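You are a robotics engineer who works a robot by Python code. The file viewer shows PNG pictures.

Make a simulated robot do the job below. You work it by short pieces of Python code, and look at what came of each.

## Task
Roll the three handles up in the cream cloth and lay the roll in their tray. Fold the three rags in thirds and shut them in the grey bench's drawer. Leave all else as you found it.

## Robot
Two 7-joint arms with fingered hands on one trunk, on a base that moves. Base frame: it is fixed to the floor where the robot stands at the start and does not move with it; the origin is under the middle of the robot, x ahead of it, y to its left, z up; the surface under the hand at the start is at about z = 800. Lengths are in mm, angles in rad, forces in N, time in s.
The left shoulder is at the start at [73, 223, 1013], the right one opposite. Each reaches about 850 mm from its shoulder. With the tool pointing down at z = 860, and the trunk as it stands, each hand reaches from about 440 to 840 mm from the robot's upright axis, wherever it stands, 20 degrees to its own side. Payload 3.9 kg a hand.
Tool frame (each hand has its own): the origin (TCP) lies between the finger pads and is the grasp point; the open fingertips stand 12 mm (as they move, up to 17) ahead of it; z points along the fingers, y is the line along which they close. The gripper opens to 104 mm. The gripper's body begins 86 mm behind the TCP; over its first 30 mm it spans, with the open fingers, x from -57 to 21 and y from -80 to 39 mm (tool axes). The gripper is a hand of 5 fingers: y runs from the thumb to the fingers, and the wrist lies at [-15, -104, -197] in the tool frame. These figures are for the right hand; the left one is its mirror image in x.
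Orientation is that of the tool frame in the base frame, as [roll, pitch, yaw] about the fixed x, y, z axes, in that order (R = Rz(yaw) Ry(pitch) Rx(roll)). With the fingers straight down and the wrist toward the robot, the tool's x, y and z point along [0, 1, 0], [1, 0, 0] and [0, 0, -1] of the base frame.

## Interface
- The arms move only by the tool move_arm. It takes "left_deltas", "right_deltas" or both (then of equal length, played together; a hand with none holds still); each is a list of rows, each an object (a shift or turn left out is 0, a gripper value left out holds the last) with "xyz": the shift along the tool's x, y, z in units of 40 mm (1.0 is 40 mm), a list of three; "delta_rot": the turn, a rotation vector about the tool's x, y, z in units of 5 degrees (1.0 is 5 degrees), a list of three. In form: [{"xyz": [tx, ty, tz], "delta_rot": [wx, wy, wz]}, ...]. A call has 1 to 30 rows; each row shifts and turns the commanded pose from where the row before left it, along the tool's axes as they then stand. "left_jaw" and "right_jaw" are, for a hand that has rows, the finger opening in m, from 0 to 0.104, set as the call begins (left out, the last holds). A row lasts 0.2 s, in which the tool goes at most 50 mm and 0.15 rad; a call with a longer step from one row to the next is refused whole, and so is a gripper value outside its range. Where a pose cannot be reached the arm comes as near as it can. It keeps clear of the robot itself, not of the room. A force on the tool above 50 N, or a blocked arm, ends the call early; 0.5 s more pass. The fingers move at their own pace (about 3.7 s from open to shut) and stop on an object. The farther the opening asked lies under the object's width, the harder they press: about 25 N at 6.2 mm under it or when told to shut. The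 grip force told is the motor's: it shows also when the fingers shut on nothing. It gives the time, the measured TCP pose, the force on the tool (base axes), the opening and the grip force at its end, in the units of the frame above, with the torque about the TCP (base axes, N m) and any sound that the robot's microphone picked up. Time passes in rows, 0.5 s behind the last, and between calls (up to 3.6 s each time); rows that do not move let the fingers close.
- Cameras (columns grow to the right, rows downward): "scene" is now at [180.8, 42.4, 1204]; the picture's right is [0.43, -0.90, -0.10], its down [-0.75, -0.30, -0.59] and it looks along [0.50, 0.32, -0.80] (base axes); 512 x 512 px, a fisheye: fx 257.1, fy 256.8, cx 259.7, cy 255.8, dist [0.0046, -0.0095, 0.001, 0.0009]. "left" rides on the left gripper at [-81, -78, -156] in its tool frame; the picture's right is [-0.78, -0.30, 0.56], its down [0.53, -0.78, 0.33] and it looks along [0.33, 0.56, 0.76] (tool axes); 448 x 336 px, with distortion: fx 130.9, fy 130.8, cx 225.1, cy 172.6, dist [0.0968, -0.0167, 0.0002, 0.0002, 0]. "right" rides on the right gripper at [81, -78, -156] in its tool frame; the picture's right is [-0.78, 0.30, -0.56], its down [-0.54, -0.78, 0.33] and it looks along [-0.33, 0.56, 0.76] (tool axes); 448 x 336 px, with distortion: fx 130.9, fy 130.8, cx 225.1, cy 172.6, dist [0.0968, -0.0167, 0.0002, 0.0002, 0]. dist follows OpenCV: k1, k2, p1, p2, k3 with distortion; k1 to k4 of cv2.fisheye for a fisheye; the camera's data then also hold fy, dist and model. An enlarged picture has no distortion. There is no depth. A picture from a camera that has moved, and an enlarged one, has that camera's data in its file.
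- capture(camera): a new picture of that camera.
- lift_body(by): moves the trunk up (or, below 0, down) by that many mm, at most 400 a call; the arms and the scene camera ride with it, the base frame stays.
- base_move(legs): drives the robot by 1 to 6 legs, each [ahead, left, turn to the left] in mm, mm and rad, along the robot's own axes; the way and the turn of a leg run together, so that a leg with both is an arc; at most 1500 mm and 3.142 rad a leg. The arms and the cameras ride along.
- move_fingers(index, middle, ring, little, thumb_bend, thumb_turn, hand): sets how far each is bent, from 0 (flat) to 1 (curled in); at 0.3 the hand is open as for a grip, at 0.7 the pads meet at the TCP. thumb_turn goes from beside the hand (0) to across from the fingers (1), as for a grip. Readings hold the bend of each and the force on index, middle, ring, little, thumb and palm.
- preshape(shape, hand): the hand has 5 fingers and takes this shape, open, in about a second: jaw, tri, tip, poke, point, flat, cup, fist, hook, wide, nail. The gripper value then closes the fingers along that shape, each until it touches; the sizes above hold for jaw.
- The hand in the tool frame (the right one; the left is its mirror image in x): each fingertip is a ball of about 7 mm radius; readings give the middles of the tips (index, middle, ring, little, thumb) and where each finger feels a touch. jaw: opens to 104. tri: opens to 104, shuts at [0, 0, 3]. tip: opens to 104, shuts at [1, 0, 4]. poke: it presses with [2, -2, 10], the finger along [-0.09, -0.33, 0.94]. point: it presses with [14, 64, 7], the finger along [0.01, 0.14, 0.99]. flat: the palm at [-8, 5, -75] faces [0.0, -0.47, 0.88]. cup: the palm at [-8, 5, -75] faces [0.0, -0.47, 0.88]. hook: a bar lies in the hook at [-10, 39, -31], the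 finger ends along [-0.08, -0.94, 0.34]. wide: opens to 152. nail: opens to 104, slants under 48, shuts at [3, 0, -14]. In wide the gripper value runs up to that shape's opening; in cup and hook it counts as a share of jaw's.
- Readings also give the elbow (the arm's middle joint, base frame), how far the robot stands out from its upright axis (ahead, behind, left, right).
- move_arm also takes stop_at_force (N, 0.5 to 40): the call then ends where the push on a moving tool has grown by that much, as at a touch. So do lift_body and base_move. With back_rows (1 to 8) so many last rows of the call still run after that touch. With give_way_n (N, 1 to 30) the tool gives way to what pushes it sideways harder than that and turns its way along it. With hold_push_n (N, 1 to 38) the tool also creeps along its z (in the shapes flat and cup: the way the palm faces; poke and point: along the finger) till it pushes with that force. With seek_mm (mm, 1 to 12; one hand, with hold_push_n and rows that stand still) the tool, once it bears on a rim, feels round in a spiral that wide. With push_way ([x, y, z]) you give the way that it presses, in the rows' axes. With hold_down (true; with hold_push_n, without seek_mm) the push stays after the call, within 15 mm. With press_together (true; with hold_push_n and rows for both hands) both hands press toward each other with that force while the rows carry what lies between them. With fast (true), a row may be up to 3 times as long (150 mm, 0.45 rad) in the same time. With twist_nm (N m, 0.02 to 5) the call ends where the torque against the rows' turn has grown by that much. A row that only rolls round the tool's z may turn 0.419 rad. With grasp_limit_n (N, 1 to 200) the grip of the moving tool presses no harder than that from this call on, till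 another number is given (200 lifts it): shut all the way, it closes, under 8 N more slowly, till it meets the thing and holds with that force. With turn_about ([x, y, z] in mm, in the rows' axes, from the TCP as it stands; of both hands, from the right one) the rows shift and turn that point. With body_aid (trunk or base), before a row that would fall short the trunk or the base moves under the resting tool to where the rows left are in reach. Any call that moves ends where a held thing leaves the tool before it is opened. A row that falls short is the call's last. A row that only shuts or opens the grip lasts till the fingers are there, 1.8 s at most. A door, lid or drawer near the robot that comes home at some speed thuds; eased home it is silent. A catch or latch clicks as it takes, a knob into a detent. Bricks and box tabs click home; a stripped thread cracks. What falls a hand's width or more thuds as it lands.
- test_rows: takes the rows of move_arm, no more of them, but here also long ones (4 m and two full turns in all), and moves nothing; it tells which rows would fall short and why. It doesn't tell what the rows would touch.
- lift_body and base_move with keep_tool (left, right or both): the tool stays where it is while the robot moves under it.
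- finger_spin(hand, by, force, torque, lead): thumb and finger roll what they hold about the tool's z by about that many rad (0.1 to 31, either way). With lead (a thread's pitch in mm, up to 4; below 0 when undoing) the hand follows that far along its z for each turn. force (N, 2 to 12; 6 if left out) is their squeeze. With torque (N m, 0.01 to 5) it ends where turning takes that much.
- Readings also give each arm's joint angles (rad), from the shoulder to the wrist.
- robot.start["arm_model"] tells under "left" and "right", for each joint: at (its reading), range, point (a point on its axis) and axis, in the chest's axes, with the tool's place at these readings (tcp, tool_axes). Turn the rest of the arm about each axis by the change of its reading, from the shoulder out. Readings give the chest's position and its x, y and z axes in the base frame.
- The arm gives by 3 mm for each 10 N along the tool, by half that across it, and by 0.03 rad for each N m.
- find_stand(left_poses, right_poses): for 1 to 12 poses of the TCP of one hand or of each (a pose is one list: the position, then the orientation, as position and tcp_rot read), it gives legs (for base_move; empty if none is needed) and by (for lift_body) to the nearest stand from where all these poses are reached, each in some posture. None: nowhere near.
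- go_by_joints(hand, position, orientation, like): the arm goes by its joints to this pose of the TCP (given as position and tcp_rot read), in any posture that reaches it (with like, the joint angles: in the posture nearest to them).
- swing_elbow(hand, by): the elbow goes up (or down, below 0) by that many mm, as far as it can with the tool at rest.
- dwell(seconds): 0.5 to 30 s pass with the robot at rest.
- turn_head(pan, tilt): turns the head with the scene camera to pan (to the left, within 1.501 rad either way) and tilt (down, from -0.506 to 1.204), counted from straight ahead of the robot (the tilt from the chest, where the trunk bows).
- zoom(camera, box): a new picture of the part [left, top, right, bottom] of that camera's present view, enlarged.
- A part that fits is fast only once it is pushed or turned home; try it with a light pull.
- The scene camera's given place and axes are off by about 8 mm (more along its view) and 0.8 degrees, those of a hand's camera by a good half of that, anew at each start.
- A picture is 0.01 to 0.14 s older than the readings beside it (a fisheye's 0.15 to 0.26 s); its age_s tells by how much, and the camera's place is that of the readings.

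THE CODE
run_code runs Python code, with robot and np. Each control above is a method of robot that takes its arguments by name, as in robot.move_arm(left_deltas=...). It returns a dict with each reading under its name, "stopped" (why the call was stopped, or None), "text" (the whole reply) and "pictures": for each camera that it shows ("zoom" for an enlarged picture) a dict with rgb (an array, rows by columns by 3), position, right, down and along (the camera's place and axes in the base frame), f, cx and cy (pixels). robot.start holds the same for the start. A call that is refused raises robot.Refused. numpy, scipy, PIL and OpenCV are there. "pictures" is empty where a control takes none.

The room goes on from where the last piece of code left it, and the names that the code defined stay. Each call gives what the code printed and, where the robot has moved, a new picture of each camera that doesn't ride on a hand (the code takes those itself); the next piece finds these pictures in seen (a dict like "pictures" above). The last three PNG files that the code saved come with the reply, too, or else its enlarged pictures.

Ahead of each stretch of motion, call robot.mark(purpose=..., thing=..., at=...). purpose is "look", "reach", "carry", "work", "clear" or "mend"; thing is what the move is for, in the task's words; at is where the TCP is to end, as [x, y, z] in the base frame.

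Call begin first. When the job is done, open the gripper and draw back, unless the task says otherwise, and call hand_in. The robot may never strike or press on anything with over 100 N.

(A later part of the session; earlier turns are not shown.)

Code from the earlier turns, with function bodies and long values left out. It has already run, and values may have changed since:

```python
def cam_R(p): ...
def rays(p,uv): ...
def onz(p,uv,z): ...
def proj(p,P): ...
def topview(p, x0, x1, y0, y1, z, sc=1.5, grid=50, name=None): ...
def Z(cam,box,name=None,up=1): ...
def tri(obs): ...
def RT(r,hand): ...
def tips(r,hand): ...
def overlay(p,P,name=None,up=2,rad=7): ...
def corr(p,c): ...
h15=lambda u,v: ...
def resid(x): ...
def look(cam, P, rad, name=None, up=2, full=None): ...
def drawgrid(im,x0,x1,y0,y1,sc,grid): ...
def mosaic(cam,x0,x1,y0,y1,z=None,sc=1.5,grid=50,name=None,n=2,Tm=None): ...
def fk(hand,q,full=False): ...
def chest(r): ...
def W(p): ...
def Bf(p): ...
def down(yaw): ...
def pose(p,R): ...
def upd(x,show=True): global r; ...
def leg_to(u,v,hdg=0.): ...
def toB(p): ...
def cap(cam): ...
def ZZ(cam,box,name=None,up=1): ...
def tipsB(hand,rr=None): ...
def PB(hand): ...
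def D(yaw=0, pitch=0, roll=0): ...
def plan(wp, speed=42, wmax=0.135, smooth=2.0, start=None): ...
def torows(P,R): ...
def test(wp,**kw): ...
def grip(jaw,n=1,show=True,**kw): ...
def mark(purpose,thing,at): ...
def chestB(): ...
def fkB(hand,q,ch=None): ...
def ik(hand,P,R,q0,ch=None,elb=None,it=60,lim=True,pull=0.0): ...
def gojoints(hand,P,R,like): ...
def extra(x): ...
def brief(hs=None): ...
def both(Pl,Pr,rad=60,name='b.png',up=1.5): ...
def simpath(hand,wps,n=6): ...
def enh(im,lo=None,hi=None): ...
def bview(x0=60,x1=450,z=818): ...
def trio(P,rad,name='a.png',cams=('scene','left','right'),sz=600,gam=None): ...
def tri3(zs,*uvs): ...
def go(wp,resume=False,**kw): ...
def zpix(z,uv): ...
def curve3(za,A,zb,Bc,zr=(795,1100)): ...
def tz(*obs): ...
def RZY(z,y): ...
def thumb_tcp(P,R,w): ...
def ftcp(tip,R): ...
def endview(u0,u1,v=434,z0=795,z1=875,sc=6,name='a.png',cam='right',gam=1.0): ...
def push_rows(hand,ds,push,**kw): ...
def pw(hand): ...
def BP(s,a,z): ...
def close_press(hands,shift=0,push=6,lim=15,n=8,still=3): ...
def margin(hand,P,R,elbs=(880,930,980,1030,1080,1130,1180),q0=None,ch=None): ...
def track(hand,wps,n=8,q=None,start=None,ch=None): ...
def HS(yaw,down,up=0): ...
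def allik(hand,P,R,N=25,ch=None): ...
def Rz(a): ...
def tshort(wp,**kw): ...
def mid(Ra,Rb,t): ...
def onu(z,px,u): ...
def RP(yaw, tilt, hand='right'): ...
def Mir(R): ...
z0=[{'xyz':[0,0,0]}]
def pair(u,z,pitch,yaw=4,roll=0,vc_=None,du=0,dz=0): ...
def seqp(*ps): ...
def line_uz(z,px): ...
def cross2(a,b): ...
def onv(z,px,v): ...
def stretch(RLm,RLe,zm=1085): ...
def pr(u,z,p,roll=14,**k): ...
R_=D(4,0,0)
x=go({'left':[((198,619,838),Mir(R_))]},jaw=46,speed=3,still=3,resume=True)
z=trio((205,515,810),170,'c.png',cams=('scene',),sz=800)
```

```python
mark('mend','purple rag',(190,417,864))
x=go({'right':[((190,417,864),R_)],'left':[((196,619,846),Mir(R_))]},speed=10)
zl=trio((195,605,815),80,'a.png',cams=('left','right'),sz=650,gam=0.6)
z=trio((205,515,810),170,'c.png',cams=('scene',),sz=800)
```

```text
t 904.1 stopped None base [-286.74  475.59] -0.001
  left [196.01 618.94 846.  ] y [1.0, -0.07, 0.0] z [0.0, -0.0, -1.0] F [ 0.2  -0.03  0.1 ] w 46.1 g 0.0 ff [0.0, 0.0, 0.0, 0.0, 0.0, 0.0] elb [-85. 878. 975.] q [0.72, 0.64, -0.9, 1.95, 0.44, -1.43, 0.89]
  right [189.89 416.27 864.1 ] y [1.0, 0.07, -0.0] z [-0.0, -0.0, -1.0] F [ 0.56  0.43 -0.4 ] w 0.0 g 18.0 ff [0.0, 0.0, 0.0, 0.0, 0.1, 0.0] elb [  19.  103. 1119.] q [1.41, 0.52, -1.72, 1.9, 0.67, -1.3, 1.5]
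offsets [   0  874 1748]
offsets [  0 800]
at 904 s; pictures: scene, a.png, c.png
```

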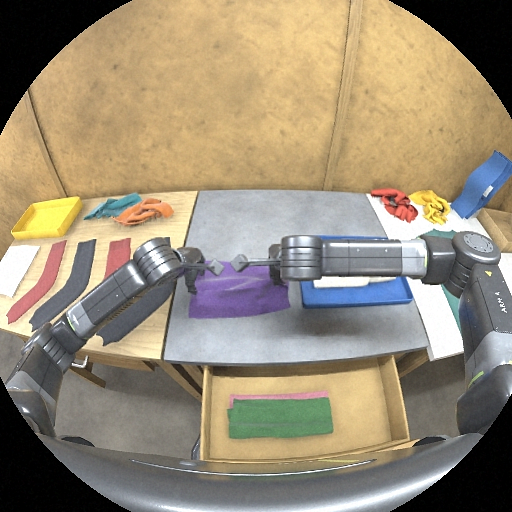

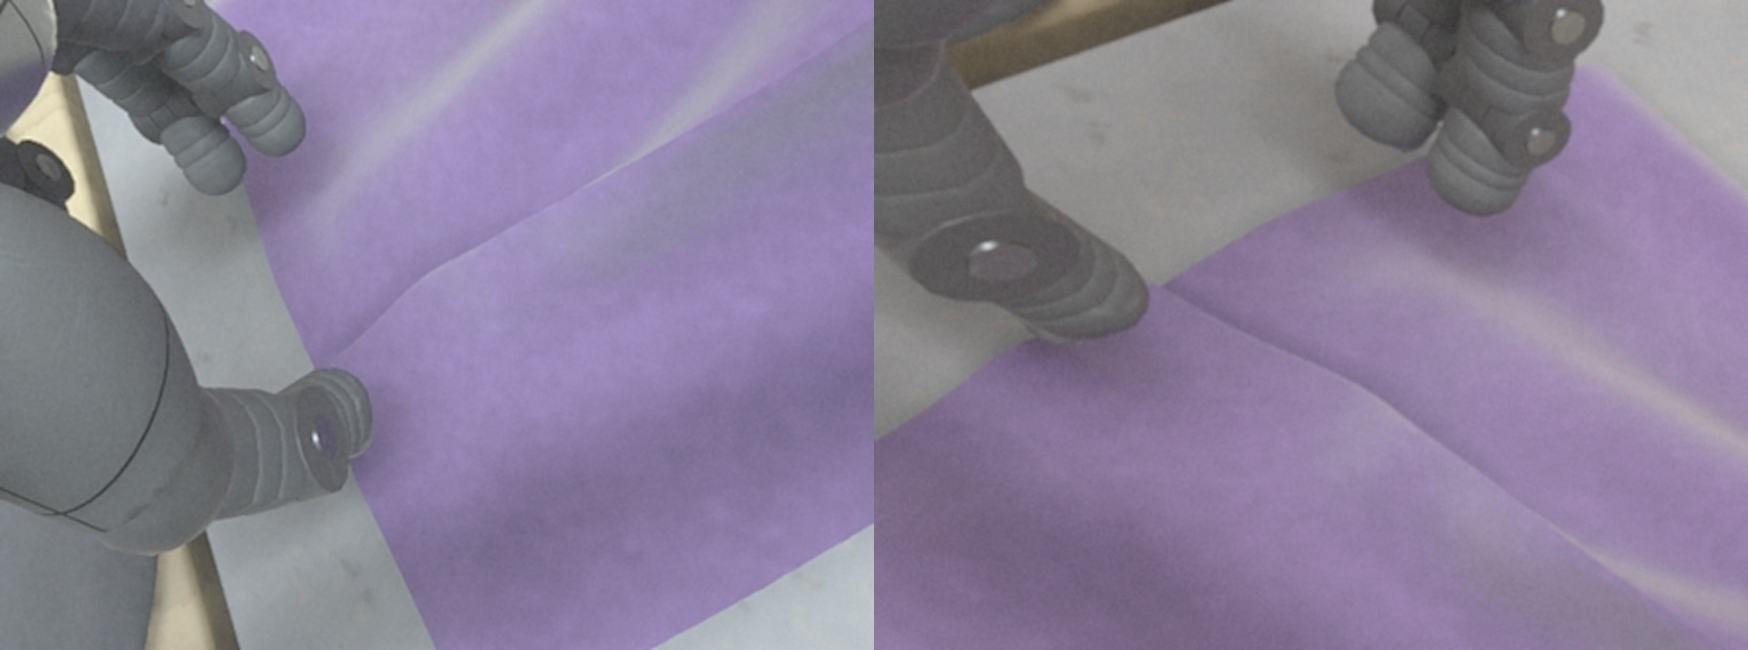

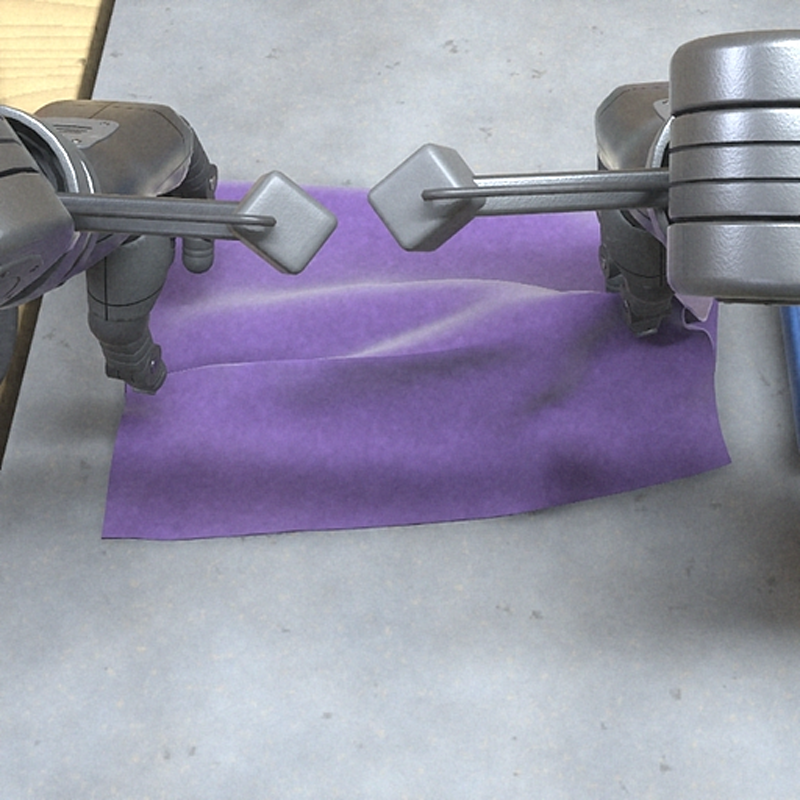

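```python
for px,zz_ in (((102,538),803),((170,540),803),((125,400),805),((225,181),814),((180,372),810),((250,363),812)): print(px,onz(z[0],zpix(z[0],px),zz_))
print(curve3(zl[0],[(335,357),(375,322),(425,276),(480,246),(540,213),(600,180)],zl[1],[(1165,288),(1240,330),(1300,358),(1370,392),(1460,462),(1560,533),(1650,600)]))
print('edge',[onz(zl[0],zpix(zl[0],p),804).round(0).tolist() for p in ((437,648),(375,512),(312,362),(275,275),(245,185))])
```

```text
(102, 538) [[113.32 637.5  803.  ]]
(170, 540) [[112.24 609.74 803.  ]]
(125, 400) [[177.7  638.58 805.  ]]
(225, 181) [[295.01 608.57 814.  ]]
(180, 372) [[188.72 615.53 810.  ]]
(250, 363) [[191.93 585.13 812.  ]]
[[183.4  630.39 817.     3.18]
 [178.61 611.16 834.     0.17]
 [181.38 597.9  833.     0.09]
 [160.81 572.65 882.5    0.25]
 [149.41 558.65 910.     0.01]
 [142.77 550.43 926.     0.07]]
edge [[[127.0, 640.0, 804.0]], [[154.0, 642.0, 804.0]], [[190.0, 643.0, 804.0]], [[215.0, 644.0, 804.0]], [[243.0, 642.0, 804.0]]]
at 904 s; pictures: none, as the robot has not moved
```

```python
print(curve3(z[0],[(172,373),(200,367),(240,363),(290,360),(345,357)],zl[0],[(335,357),(375,322),(425,276),(480,246),(540,213),(600,180),(700,127),(800,68)]))
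print(curve3(z[0],[(200,310),(240,300),(300,290)],zl[0],[(320,225),(340,185),(400,125),(470,65),(545,0)]))
z4=trio((185,615,810),50,'a.png',cams=('scene',),sz=800,gam=0.9)
```

```text
[[188.22 618.94 810.     0.27]
 [188.63 606.19 814.     0.25]
 [183.97 586.93 824.     0.31]
 [178.39 563.85 834.5    0.06]
 [172.08 539.3  846.     0.13]]
[[227.24 613.19 802.5    0.09]
 [220.1  591.73 820.     0.06]
 [210.81 562.04 840.     0.09]]
offsets [  0 800]
at 904 s; pictures: a.png
```

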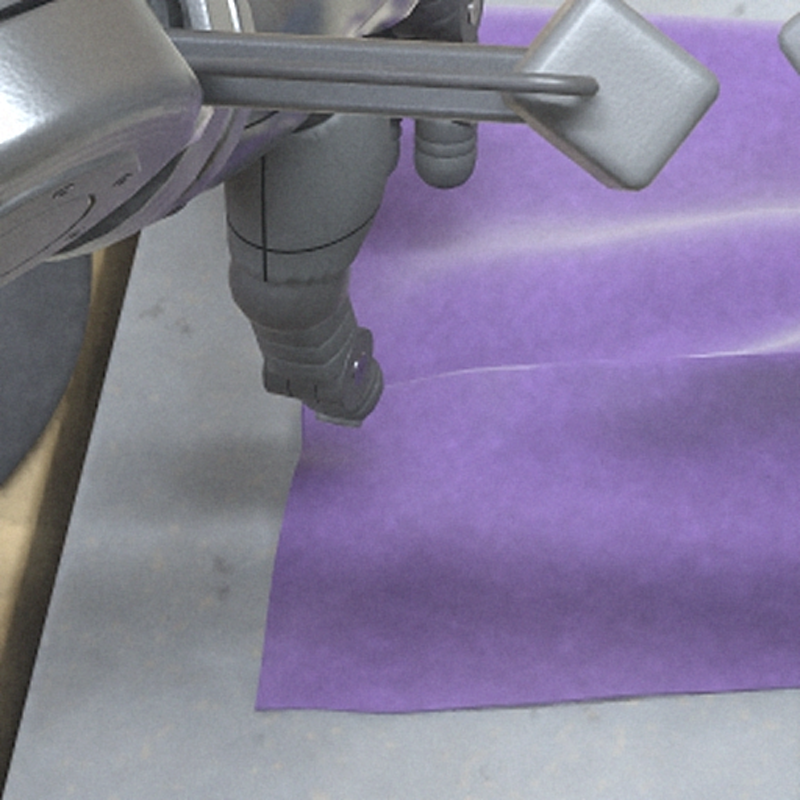

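```python
mark('mend','purple rag',(185,611,812))
x=go({'left':[((187,613,832),Mir(R_)),((185,611,816),Mir(R_))]},jaw=34,speed=[7,7],show=False)
x=robot.move_arm(left_deltas=z0*4,hold_push_n=7); upd(x,False); print(tipsB('left')[[0,1,4]].round(0))
x=robot.move_arm(left_deltas=z0*10,left_jaw=0.064,hold_push_n=7); upd(x,False); brief()
print(tipsB('left')[[0,1,4]].round(0))
zl=trio((186,610,812),70,'a.png',cams=('left','right'),sz=650,gam=0.6)
z=trio((205,515,810),170,'c.png',cams=('scene',),sz=800)
```

```text
[[209. 600. 809.]
 [209. 618. 808.]
 [160. 612. 809.]]
t 910.1 stopped None base [-286.74  475.59] -0.001
  left [185.22 609.54 812.5 ] y [1.0, -0.07, 0.01] z [0.01, -0.0, -1.0] F [-0.41 -0.05  7.7 ] w 64.6 g 0.0 ff [0.1, 0.0, 0.1, 0.0, 0.0, 0.0] elb [-97. 873. 960.] q [0.65, 0.62, -0.93, 1.93, 0.35, -1.37, 0.92]
  right [189.64 415.89 864.1 ] y [1.0, 0.07, -0.0] z [-0.0, -0.0, -1.0] F [ 0.46  0.44 -0.4 ] w 0.0 g 18.2 ff [0.0, 0.0, 0.0, 0.0, 0.0, 0.0] elb [  19.  103. 1119.] q [1.41, 0.52, -1.72, 1.9, 0.67, -1.3, 1.5]
[[224. 598. 809.]
 [226. 615. 809.]
 [146. 612. 809.]]
offsets [   0  874 1748]
offsets [  0 800]
at 910 s; pictures: scene, a.png, c.png
```

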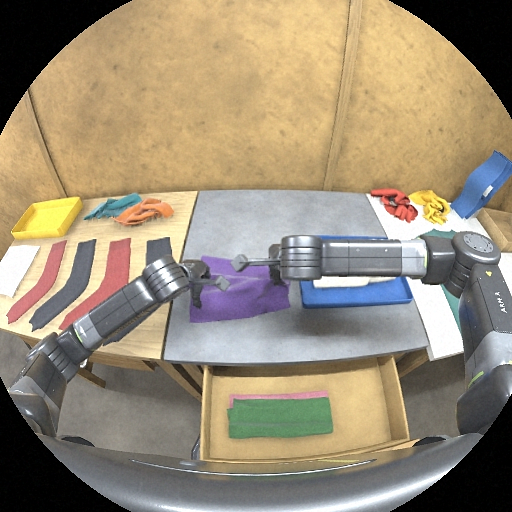

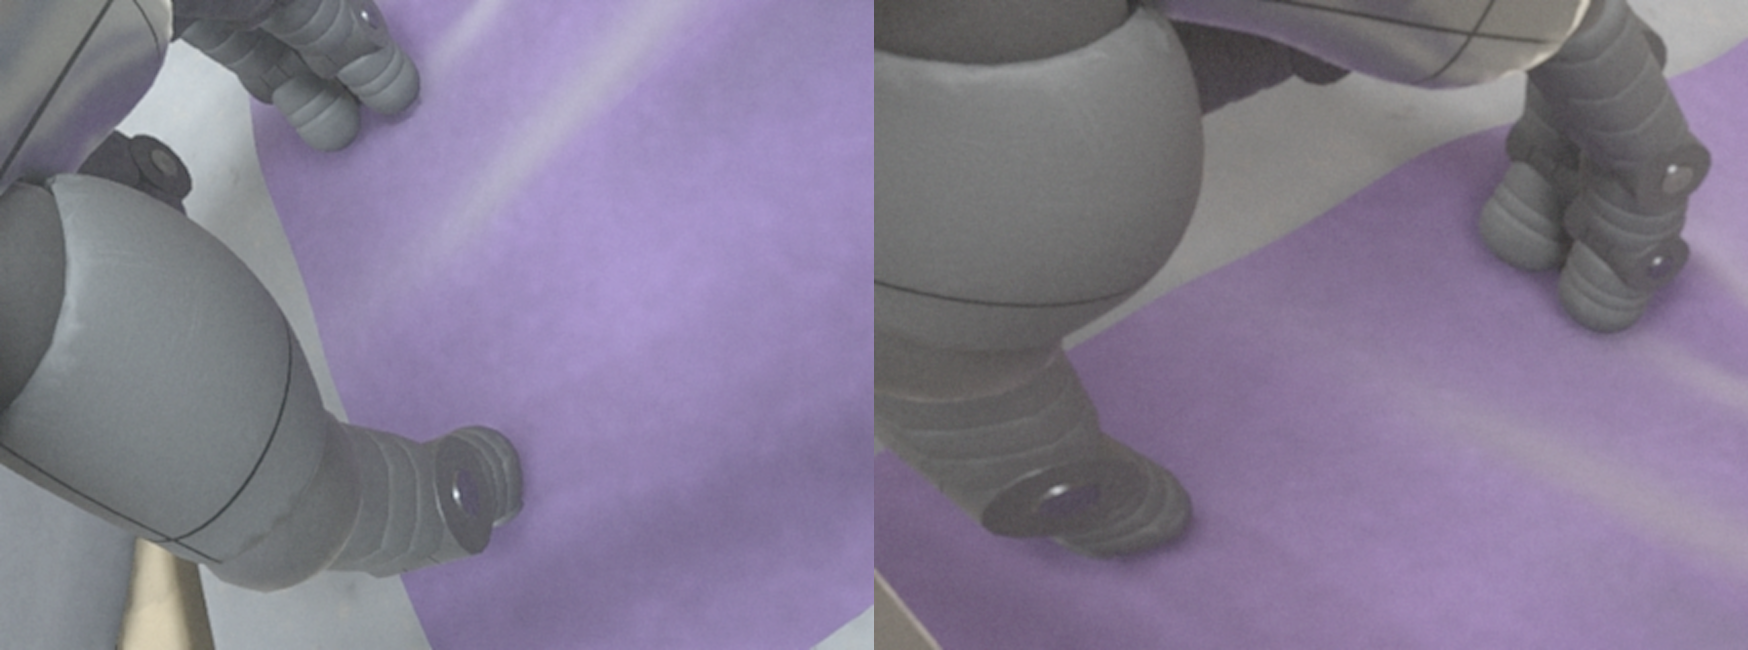

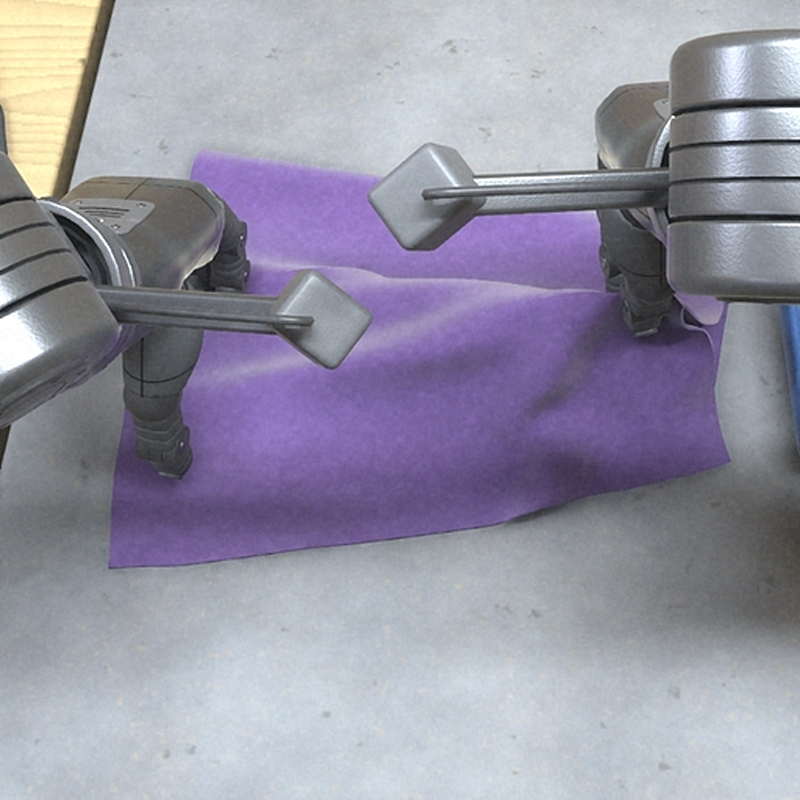

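```python
mark('reach','purple rag',(185,610,812))
x=robot.move_arm(left_deltas=z0*9,left_jaw=0.022,hold_push_n=7,grasp_limit_n=18); upd(x,False); brief()
print(tipsB('left')[[0,1,4]].round(0))
zl=trio((186,610,815),60,'a.png',cams=('left','right'),sz=650,gam=0.6)
```

```text
t 913.2 stopped None base [-286.74  475.59] -0.001
  left [185.46 610.62 811.9 ] y [1.0, -0.07, -0.0] z [-0.0, -0.0, -1.0] F [0.86 1.2  7.  ] w 12.8 g 0.3 ff [0.1, 0.0, 0.0, 0.1, 0.1, 0.1] elb [-97. 873. 960.] q [0.65, 0.62, -0.93, 1.93, 0.36, -1.37, 0.92]
  right [189.78 416.18 864.1 ] y [1.0, 0.07, -0.0] z [-0.0, -0.0, -1.0] F [ 0.36  0.46 -0.4 ] w 0.0 g 18.2 ff [0.0, 0.0, 0.0, 0.0, 0.0, 0.0] elb [  19.  103. 1119.] q [1.41, 0.52, -1.72, 1.9, 0.67, -1.3, 1.5]
[[195. 602. 808.]
 [197. 618. 809.]
 [171. 612. 810.]]
offsets [   0  874 1748]
at 913 s; pictures: scene, a.png
```

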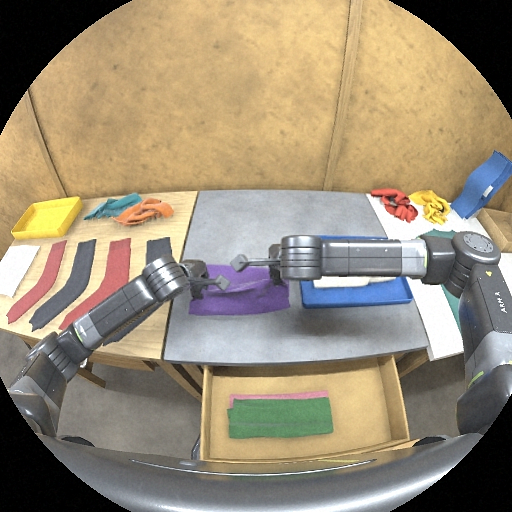

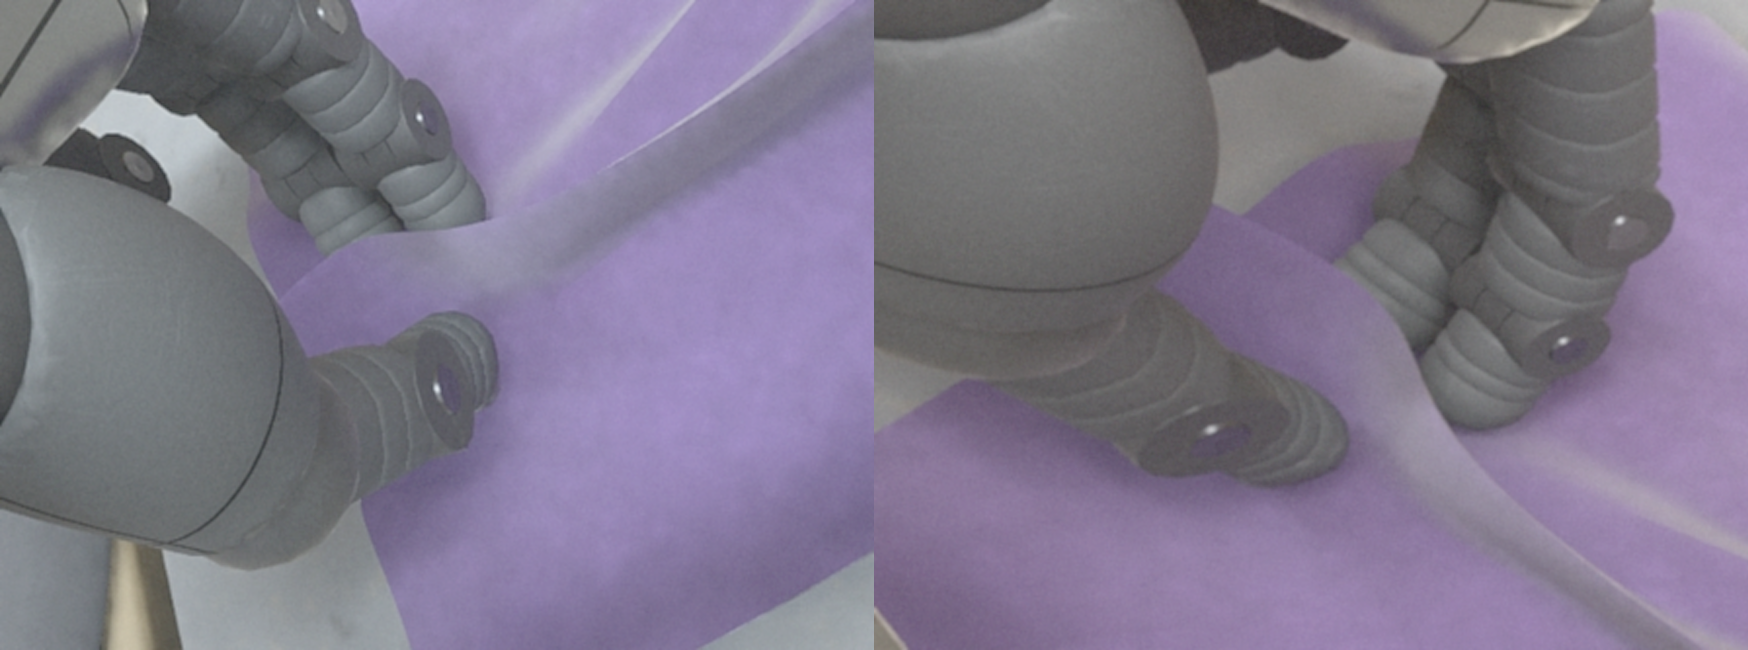

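```python
close_press(['left'],push=5,lim=18,n=4,still=2)
mark('carry','purple rag',(190,614,875))
x=go({'left':[((186,611,830),Mir(R_)),((188,613,866),Mir(D(7,0,0)))]},speed=[8,12])
print(tipsB('left')[[0,1,4]].round(0))
zl=trio((188,605,850),75,'a.png',cams=('left','right'),sz=600,gam=0.6)
z=trio((195,515,830),170,'c.png',cams=('scene',),sz=800)
```

```text
t 914.9 stopped None base [-286.74  475.59] -0.001
  left [185.27 610.65 812.1 ] y [1.0, -0.07, -0.0] z [-0.0, -0.0, -1.0] F [1.07 0.47 5.3 ] w 4.8 g 18.1 ff [0.0, 0.0, 0.0, 0.0, 0.0, 0.0] elb [-97. 873. 960.] q [0.66, 0.62, -0.92, 1.93, 0.36, -1.37, 0.91]
  right [189.88 416.17 864.  ] y [1.0, 0.07, -0.0] z [-0.0, -0.0, -1.0] F [ 0.37  0.56 -0.4 ] w 0.0 g 17.8 ff [0.0, 0.0, 0.1, 0.0, 0.0, 0.0] elb [  19.  103. 1119.] q [1.41, 0.52, -1.72, 1.9, 0.67, -1.3, 1.5]
left [[190.7, 600.9, 808.4], [191.3, 620.5, 809.9], [179.4, 609.3, 811.6]]
t 916.9 stopped None base [-286.74  475.59] -0.001
  left [186.99 613.05 863.3 ] y [0.99, -0.12, 0.0] z [0.0, 0.0, -1.0] F [ 0.5  -0.06  0.3 ] w 4.2 g 17.6 ff [0.0, 0.0, 0.0, 0.0, 0.0, 0.0] elb [-83. 879. 978.] q [0.74, 0.64, -0.88, 2.0, 0.48, -1.47, 0.84]
  right [190.06 416.04 863.9 ] y [1.0, 0.07, -0.0] z [-0.0, -0.0, -1.0] F [ 0.35  0.36 -0.4 ] w 0.0 g 18.5 ff [0.1, 0.0, 0.0, 0.0, 0.0, 0.0] elb [  19.  103. 1119.] q [1.41, 0.52, -1.72, 1.9, 0.67, -1.3, 1.5]
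[[193. 602. 860.]
 [192. 621. 861.]
 [181. 612. 863.]]
offsets [   0  807 1614]
offsets [  0 800]
at 917 s; pictures: scene, a.png, c.png
```

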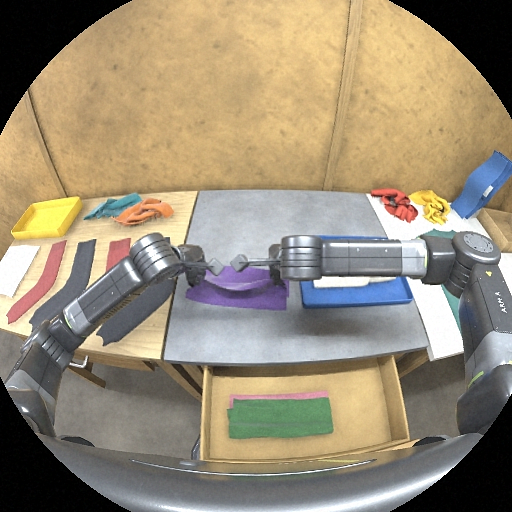

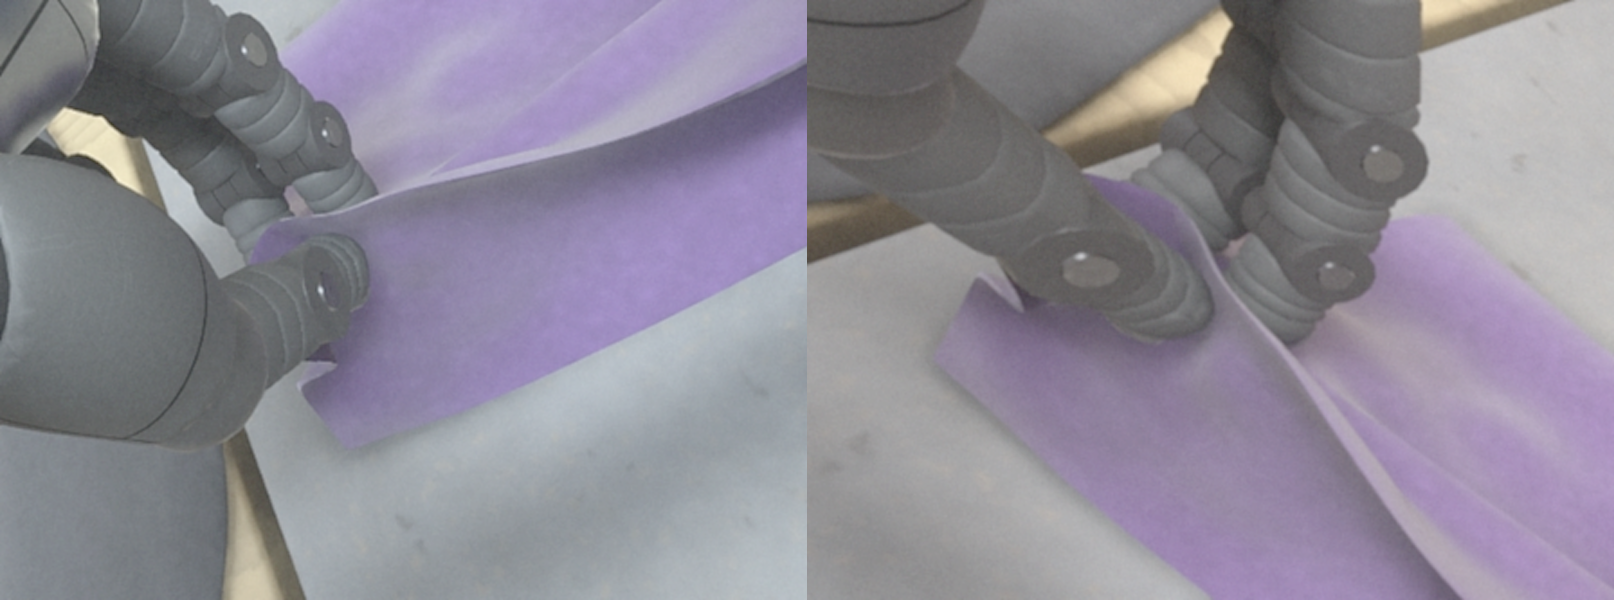

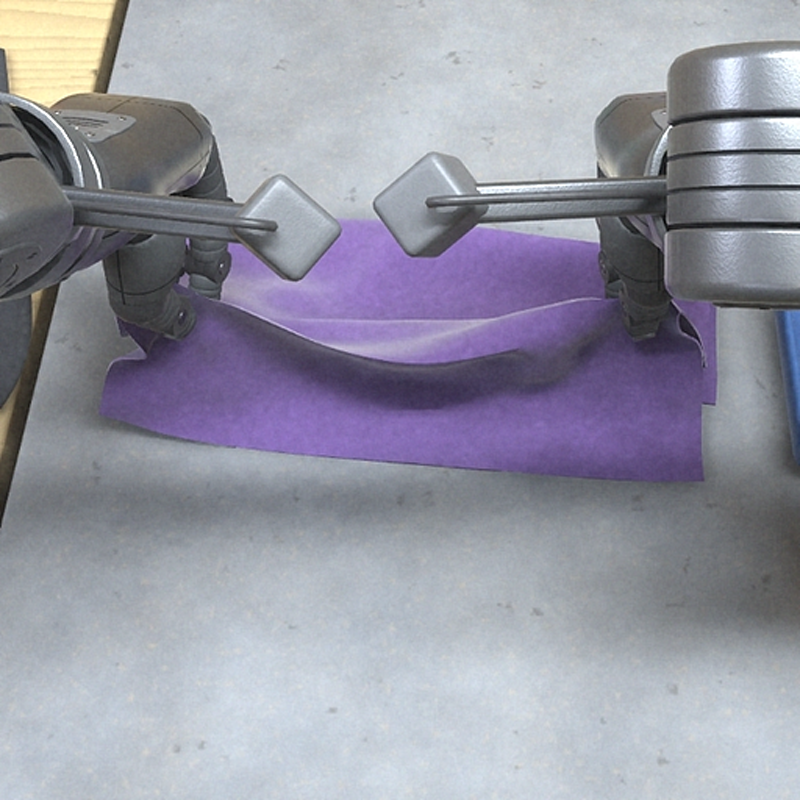

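```python
vc=514; hw=100.5
wp=seqp(pair(192,920,0,yaw=6),pair(188,990,-4,yaw=6),pair(175,1050,-8,yaw=6))
ok=tshort(wp,speed=18); print(ok)
if ok:
    mark('carry','purple rag',wp['right'][-1][0])
    x=go(wp,speed=18,still=2)
    z=trio((180,515,940),190,'a.png',cams=('scene',),sz=800)
    z2=trio((180,515,940),190,'b.png',cams=('left','right'),sz=620,gam=0.7)
```

```text
13 every row is in reach
True
t 920.1 stopped None base [-286.74  475.59] -0.001
  left [ 175.45  614.33 1049.6 ] y [0.99, -0.1, -0.14] z [-0.14, 0.02, -0.99] F [0.22 0.17 0.2 ] w 4.2 g 18.0 ff [0.1, 0.1, 0.0, 0.0, 0.0, 0.0] elb [  -4.  881. 1114.] q [1.32, 0.65, -0.94, 1.98, 1.06, -1.82, 0.96]
  right [ 174.84  413.67 1049.9 ] y [0.98, 0.11, -0.14] z [-0.14, -0.01, -0.99] F [ 0.07 -0.21 -0.7 ] w 0.0 g 18.1 ff [0.0, 0.1, 0.0, 0.1, 0.0, 0.0] elb [  20.   99. 1220.] q [1.74, 0.54, -1.47, 1.9, 1.25, -1.53, 1.25]
   + left_mean force [0.27, 0.03, -0.13]
   + right_mean force [0.06, -0.18, -0.58]
offsets [  0 800]
offsets [   0  834 1668]
at 921 s; pictures: scene, a.png, b.png
```

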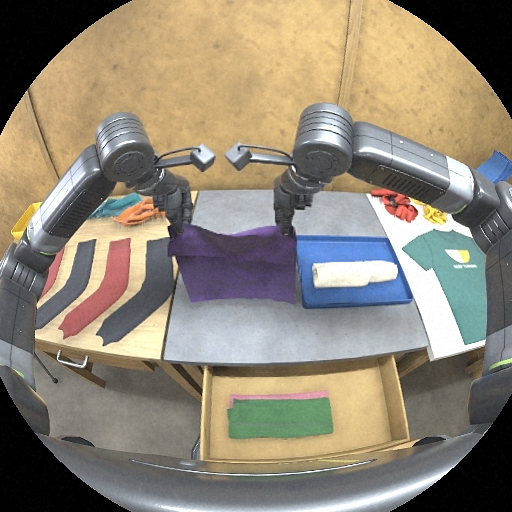

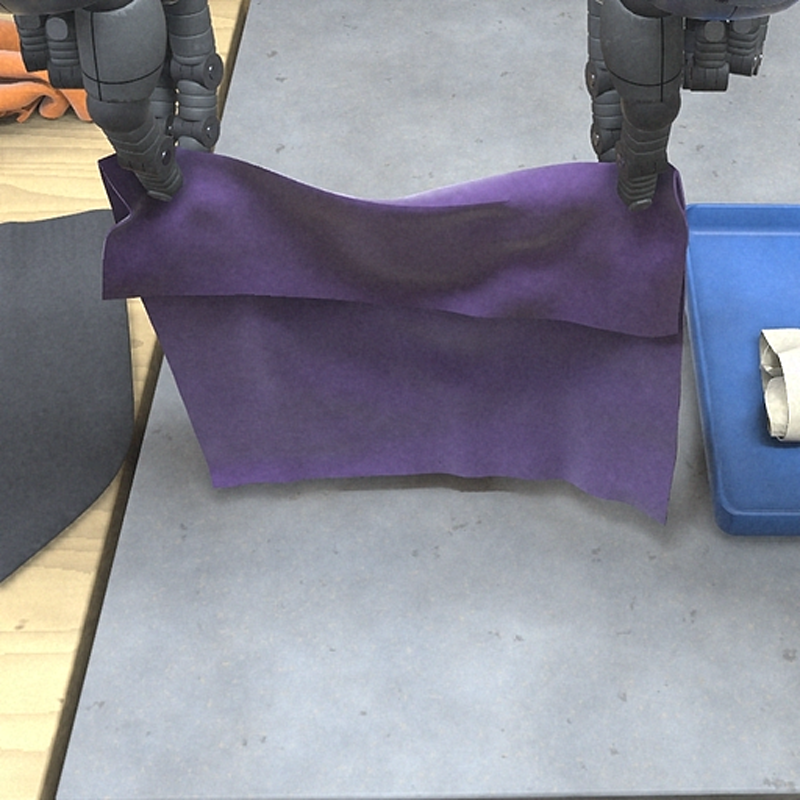

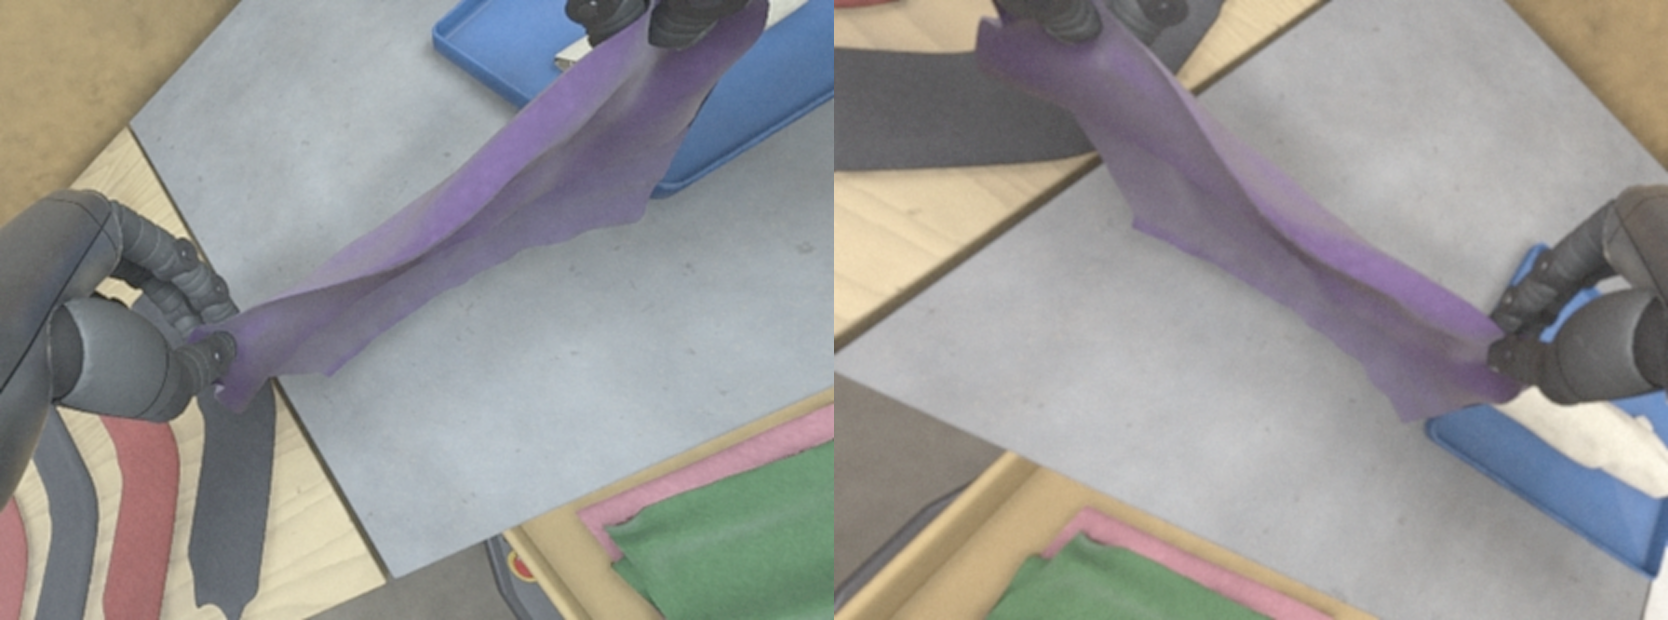

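```python
def T(pa,zb,pb): return tz((z[0],pa),(zb,pb))
print('long BL',T((214,487),z2[0],(329,376)),T((214,487),z2[1],(1134,226)))
print('long BR',T((666,524),z2[0],(642,217)),T((666,524),z2[1],(1404,421)))
print('short BL',T((103,298),z2[0],(240,412)),T((103,298),z2[1],(977,62)))
for px in ((103,298),(250,295),(400,305),(550,320),(679,335)): print(px,onu(z[0],zpix(z[0],px),165))
zz=trio((175,630,1030),60,'a.png',cams=('scene','right'),sz=650,gam=0.6)
zz2=trio((175,400,1020),70,'b.png',cams=('scene','left'),sz=650,gam=0.6)
```

```text
long BL (array([159.23, 632.38, 826.  ]), array([1.16, 1.16])) (array([150.79, 626.67, 839.19]), array([0.59, 0.59]))
long BR (array([132.34, 377.7 , 833.4 ]), array([3.65, 3.65])) (array([136.76, 375.92, 824.15]), array([3.57, 3.57]))
short BL (array([148.44, 645.84, 999.31]), array([1.22, 1.22])) (array([151.25, 647.37, 997.05]), array([1.76, 1.76]))
(103, 298) [[ 165.    651.09 1047.57]]
(250, 295) [[ 165.    611.93 1048.68]]
(400, 305) [[ 165.    572.76 1045.05]]
(550, 320) [[ 165.    533.2  1039.49]]
(679, 335) [[ 165.    498.55 1033.82]]
offsets [   0  650 1524]
offsets [   0  650 1524]
at 922 s; pictures: a.png, b.png
```

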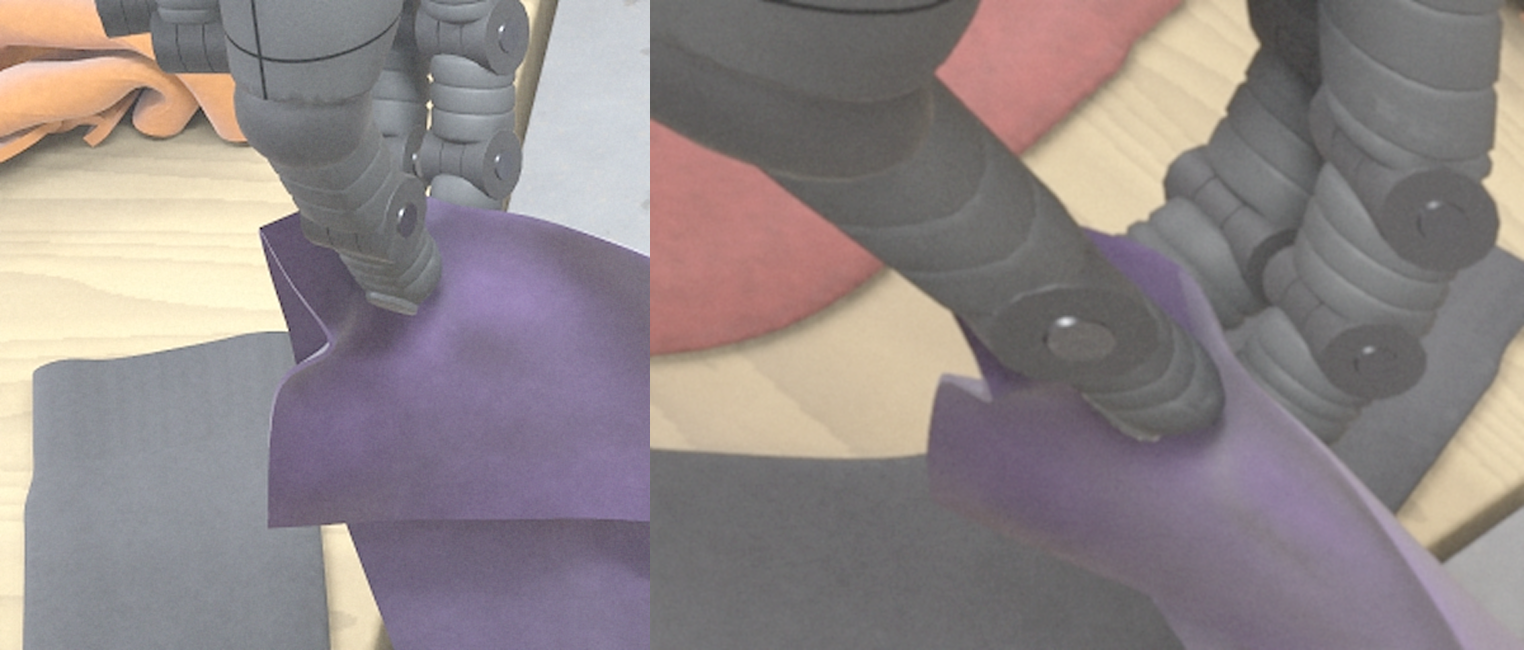

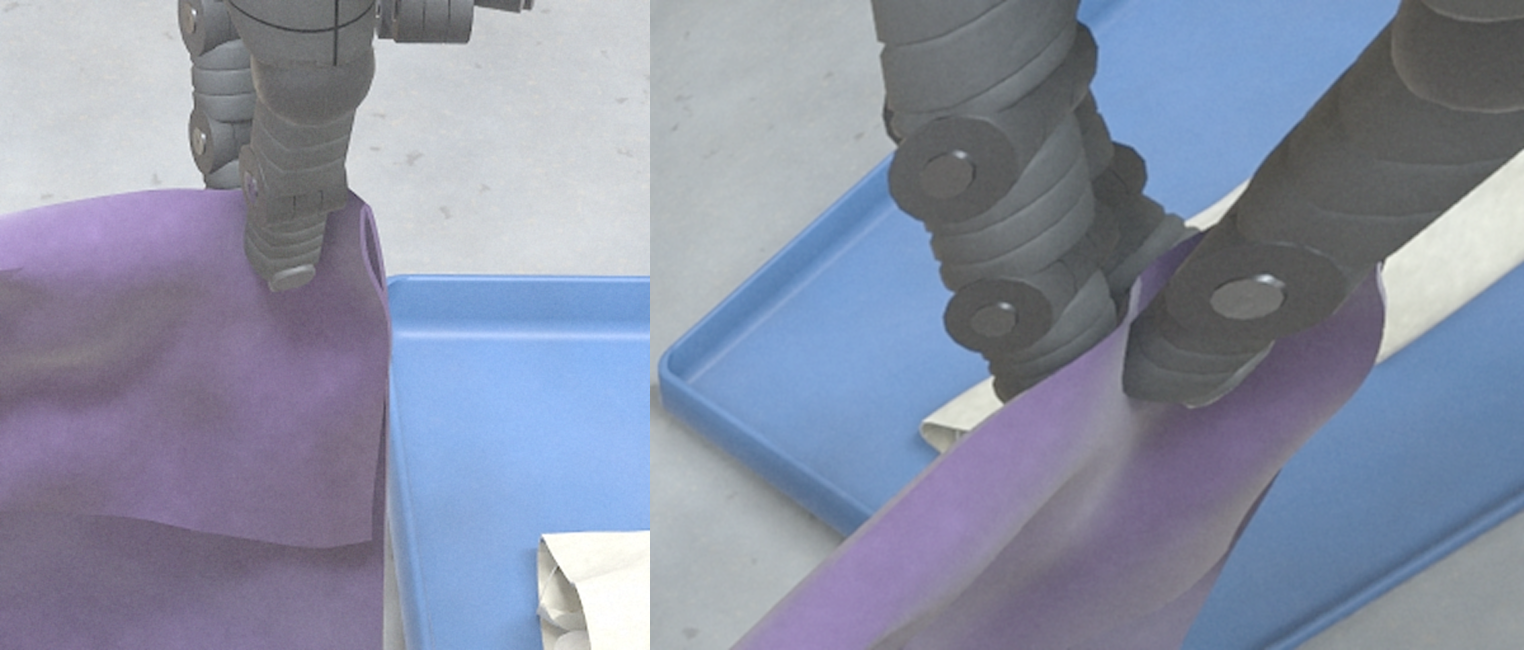

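```python
mark('carry','purple rag',(-150,310,935))
x=robot.base_move(legs=[leg_to(-490,460,0)]); upd(x,False); brief()
vc=410; hw=101
for p in (-14,-20,-26):
    wp=seqp(pair(-70,1030,(-8+p)/2,yaw=6,vc_=455),pair(-125,980,p,yaw=6,vc_=420),pair(-145,935,p,yaw=6))
    ok=tshort(wp,speed=20); print(p,ok)
    if ok: break
if ok:
    x=go(wp,speed=[20,18,12],still=3)
    z=trio((-140,408,760),200,'a.png',cams=('scene',),sz=800)
    z2=trio((-150,408,720),170,'b.png',cams=('left','right'),sz=620,gam=0.7)
```

```text
t 924.5 stopped None base [-487.32  456.44] 0.001
  left [ -22.81  599.11 1049.5 ] y [0.98, -0.1, -0.14] z [-0.14, 0.01, -0.99] F [ 0.17 -0.22  0.2 ] w 4.2 g 18.5 ff [0.1, 0.0, 0.1, 0.0, 0.1, 0.0] elb [-203.  865. 1114.] q [1.33, 0.64, -0.94, 1.97, 1.06, -1.82, 0.96]
  right [ -23.8  398.7 1049.7] y [0.98, 0.11, -0.14] z [-0.14, -0.01, -0.99] F [ 0.24  0.27 -1.  ] w 0.0 g 17.3 ff [0.0, 0.0, 0.0, 0.0, 0.0, 0.0] elb [-178.   84. 1220.] q [1.74, 0.54, -1.47, 1.9, 1.25, -1.53, 1.25]
12 every row is in reach
-14 True
t 929.1 stopped None base [-487.22  456.43] 0.001
  left [-144.51  510.52  935.2 ] y [0.97, -0.1, -0.24] z [-0.24, 0.02, -0.97] F [0.62 0.12 0.3 ] w 4.2 g 18.3 ff [0.1, 0.0, 0.0, 0.0, 0.0, 0.0] elb [-185.  829. 1100.] q [1.32, 0.53, -1.38, 2.25, 1.0, -1.74, 1.51]
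  right [-145.52  310.01  935.2 ] y [0.96, 0.1, -0.25] z [-0.24, -0.02, -0.97] F [-0.24 -0.27 -0.6 ] w 0.0 g 18.0 ff [0.0, 0.0, 0.0, 0.0, 0.0, 0.0] elb [-248.   -9. 1164.] q [1.55, 0.9, -1.6, 2.37, 1.09, -1.46, 1.39]
   + left_mean force [0.44, 0.24, 0.24]
   + right_mean force [0.03, -0.2, -0.48]
offsets [  0 800]
offsets [   0  834 1668]
at 929 s; pictures: scene, a.png, b.png
```

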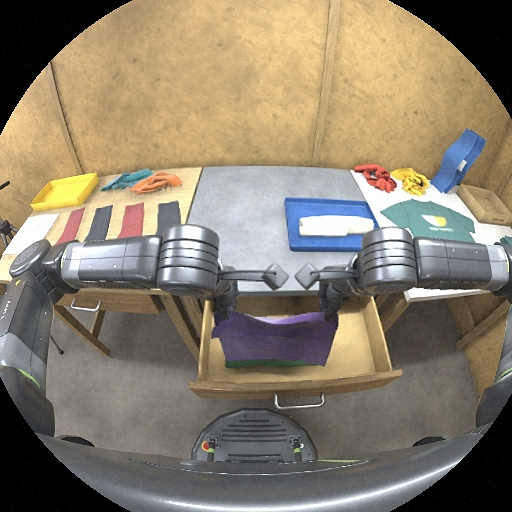

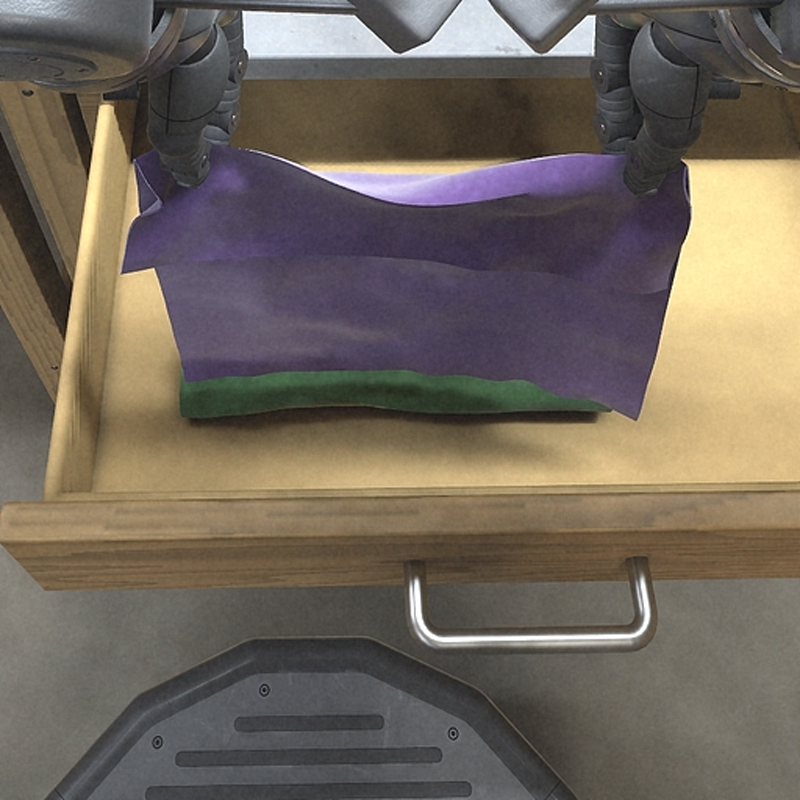

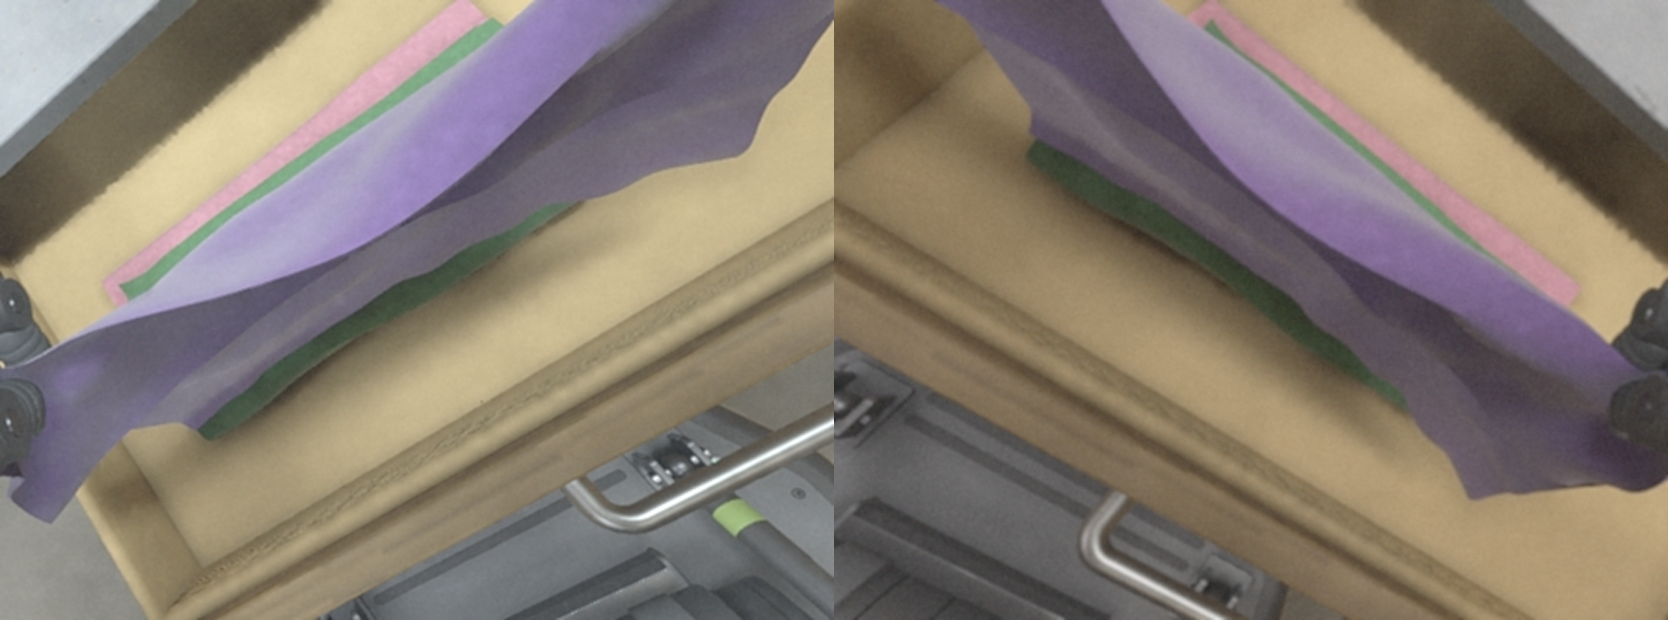

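```python
print('long BL',T((188,381),z2[0],(195,428)),T((188,381),z2[1],(1031,135)))
print('long BR',T((638,420),z2[0],(745,152)),T((638,420),z2[1],(1470,498)))
print('green NL',T((183,417),z2[0],(210,440)),T((183,417),z2[1],(1028,157)))
print(curve3(z[0],[(280,373),(400,370),(500,381),(570,397)],z2[0],[(195,428),(250,387),(310,340),(370,300),(440,268),(480,240),(560,203),(640,178),(745,152)]))
for px,zz_ in (((183,417),678),((400,408),678),((605,414),678)): print(px,onz(z[0],zpix(z[0],px),zz_))
print('pink far',onz(z2[0],zpix(z2[0],(102,283)),666),onz(z2[1],zpix(z2[1],(1580,287)),666))
```

```text
long BL (array([-167.56,  528.39,  715.88]), array([0.67, 0.67])) (array([-166.64,  528.01,  710.89]), array([0.48, 0.48]))
long BR (array([-195.39,  275.2 ,  729.71]), array([0.3, 0.3])) (array([-194.37,  274.06,  726.73]), array([0.03, 0.03]))
green NL (array([-175.64,  534.42,  677.01]), array([0.9, 0.9])) (array([-173.77,  534.85,  670.94]), array([0.72, 0.72]))
[[-189.99  472.12  795.     28.6 ]
 [-188.97  410.68  795.     27.95]
 [-194.8   359.93  795.     30.86]
 [-202.86  325.34  795.     26.2 ]]
(183, 417) [[-176.36  533.49  678.  ]]
(400, 408) [[-172.31  403.27  678.  ]]
(605, 414) [[-176.74  279.88  678.  ]]
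pink far [[-54.86 538.08 666.  ]] [[-52.39 272.67 666.  ]]
at 929 s; pictures: none, as the robot has not moved
```

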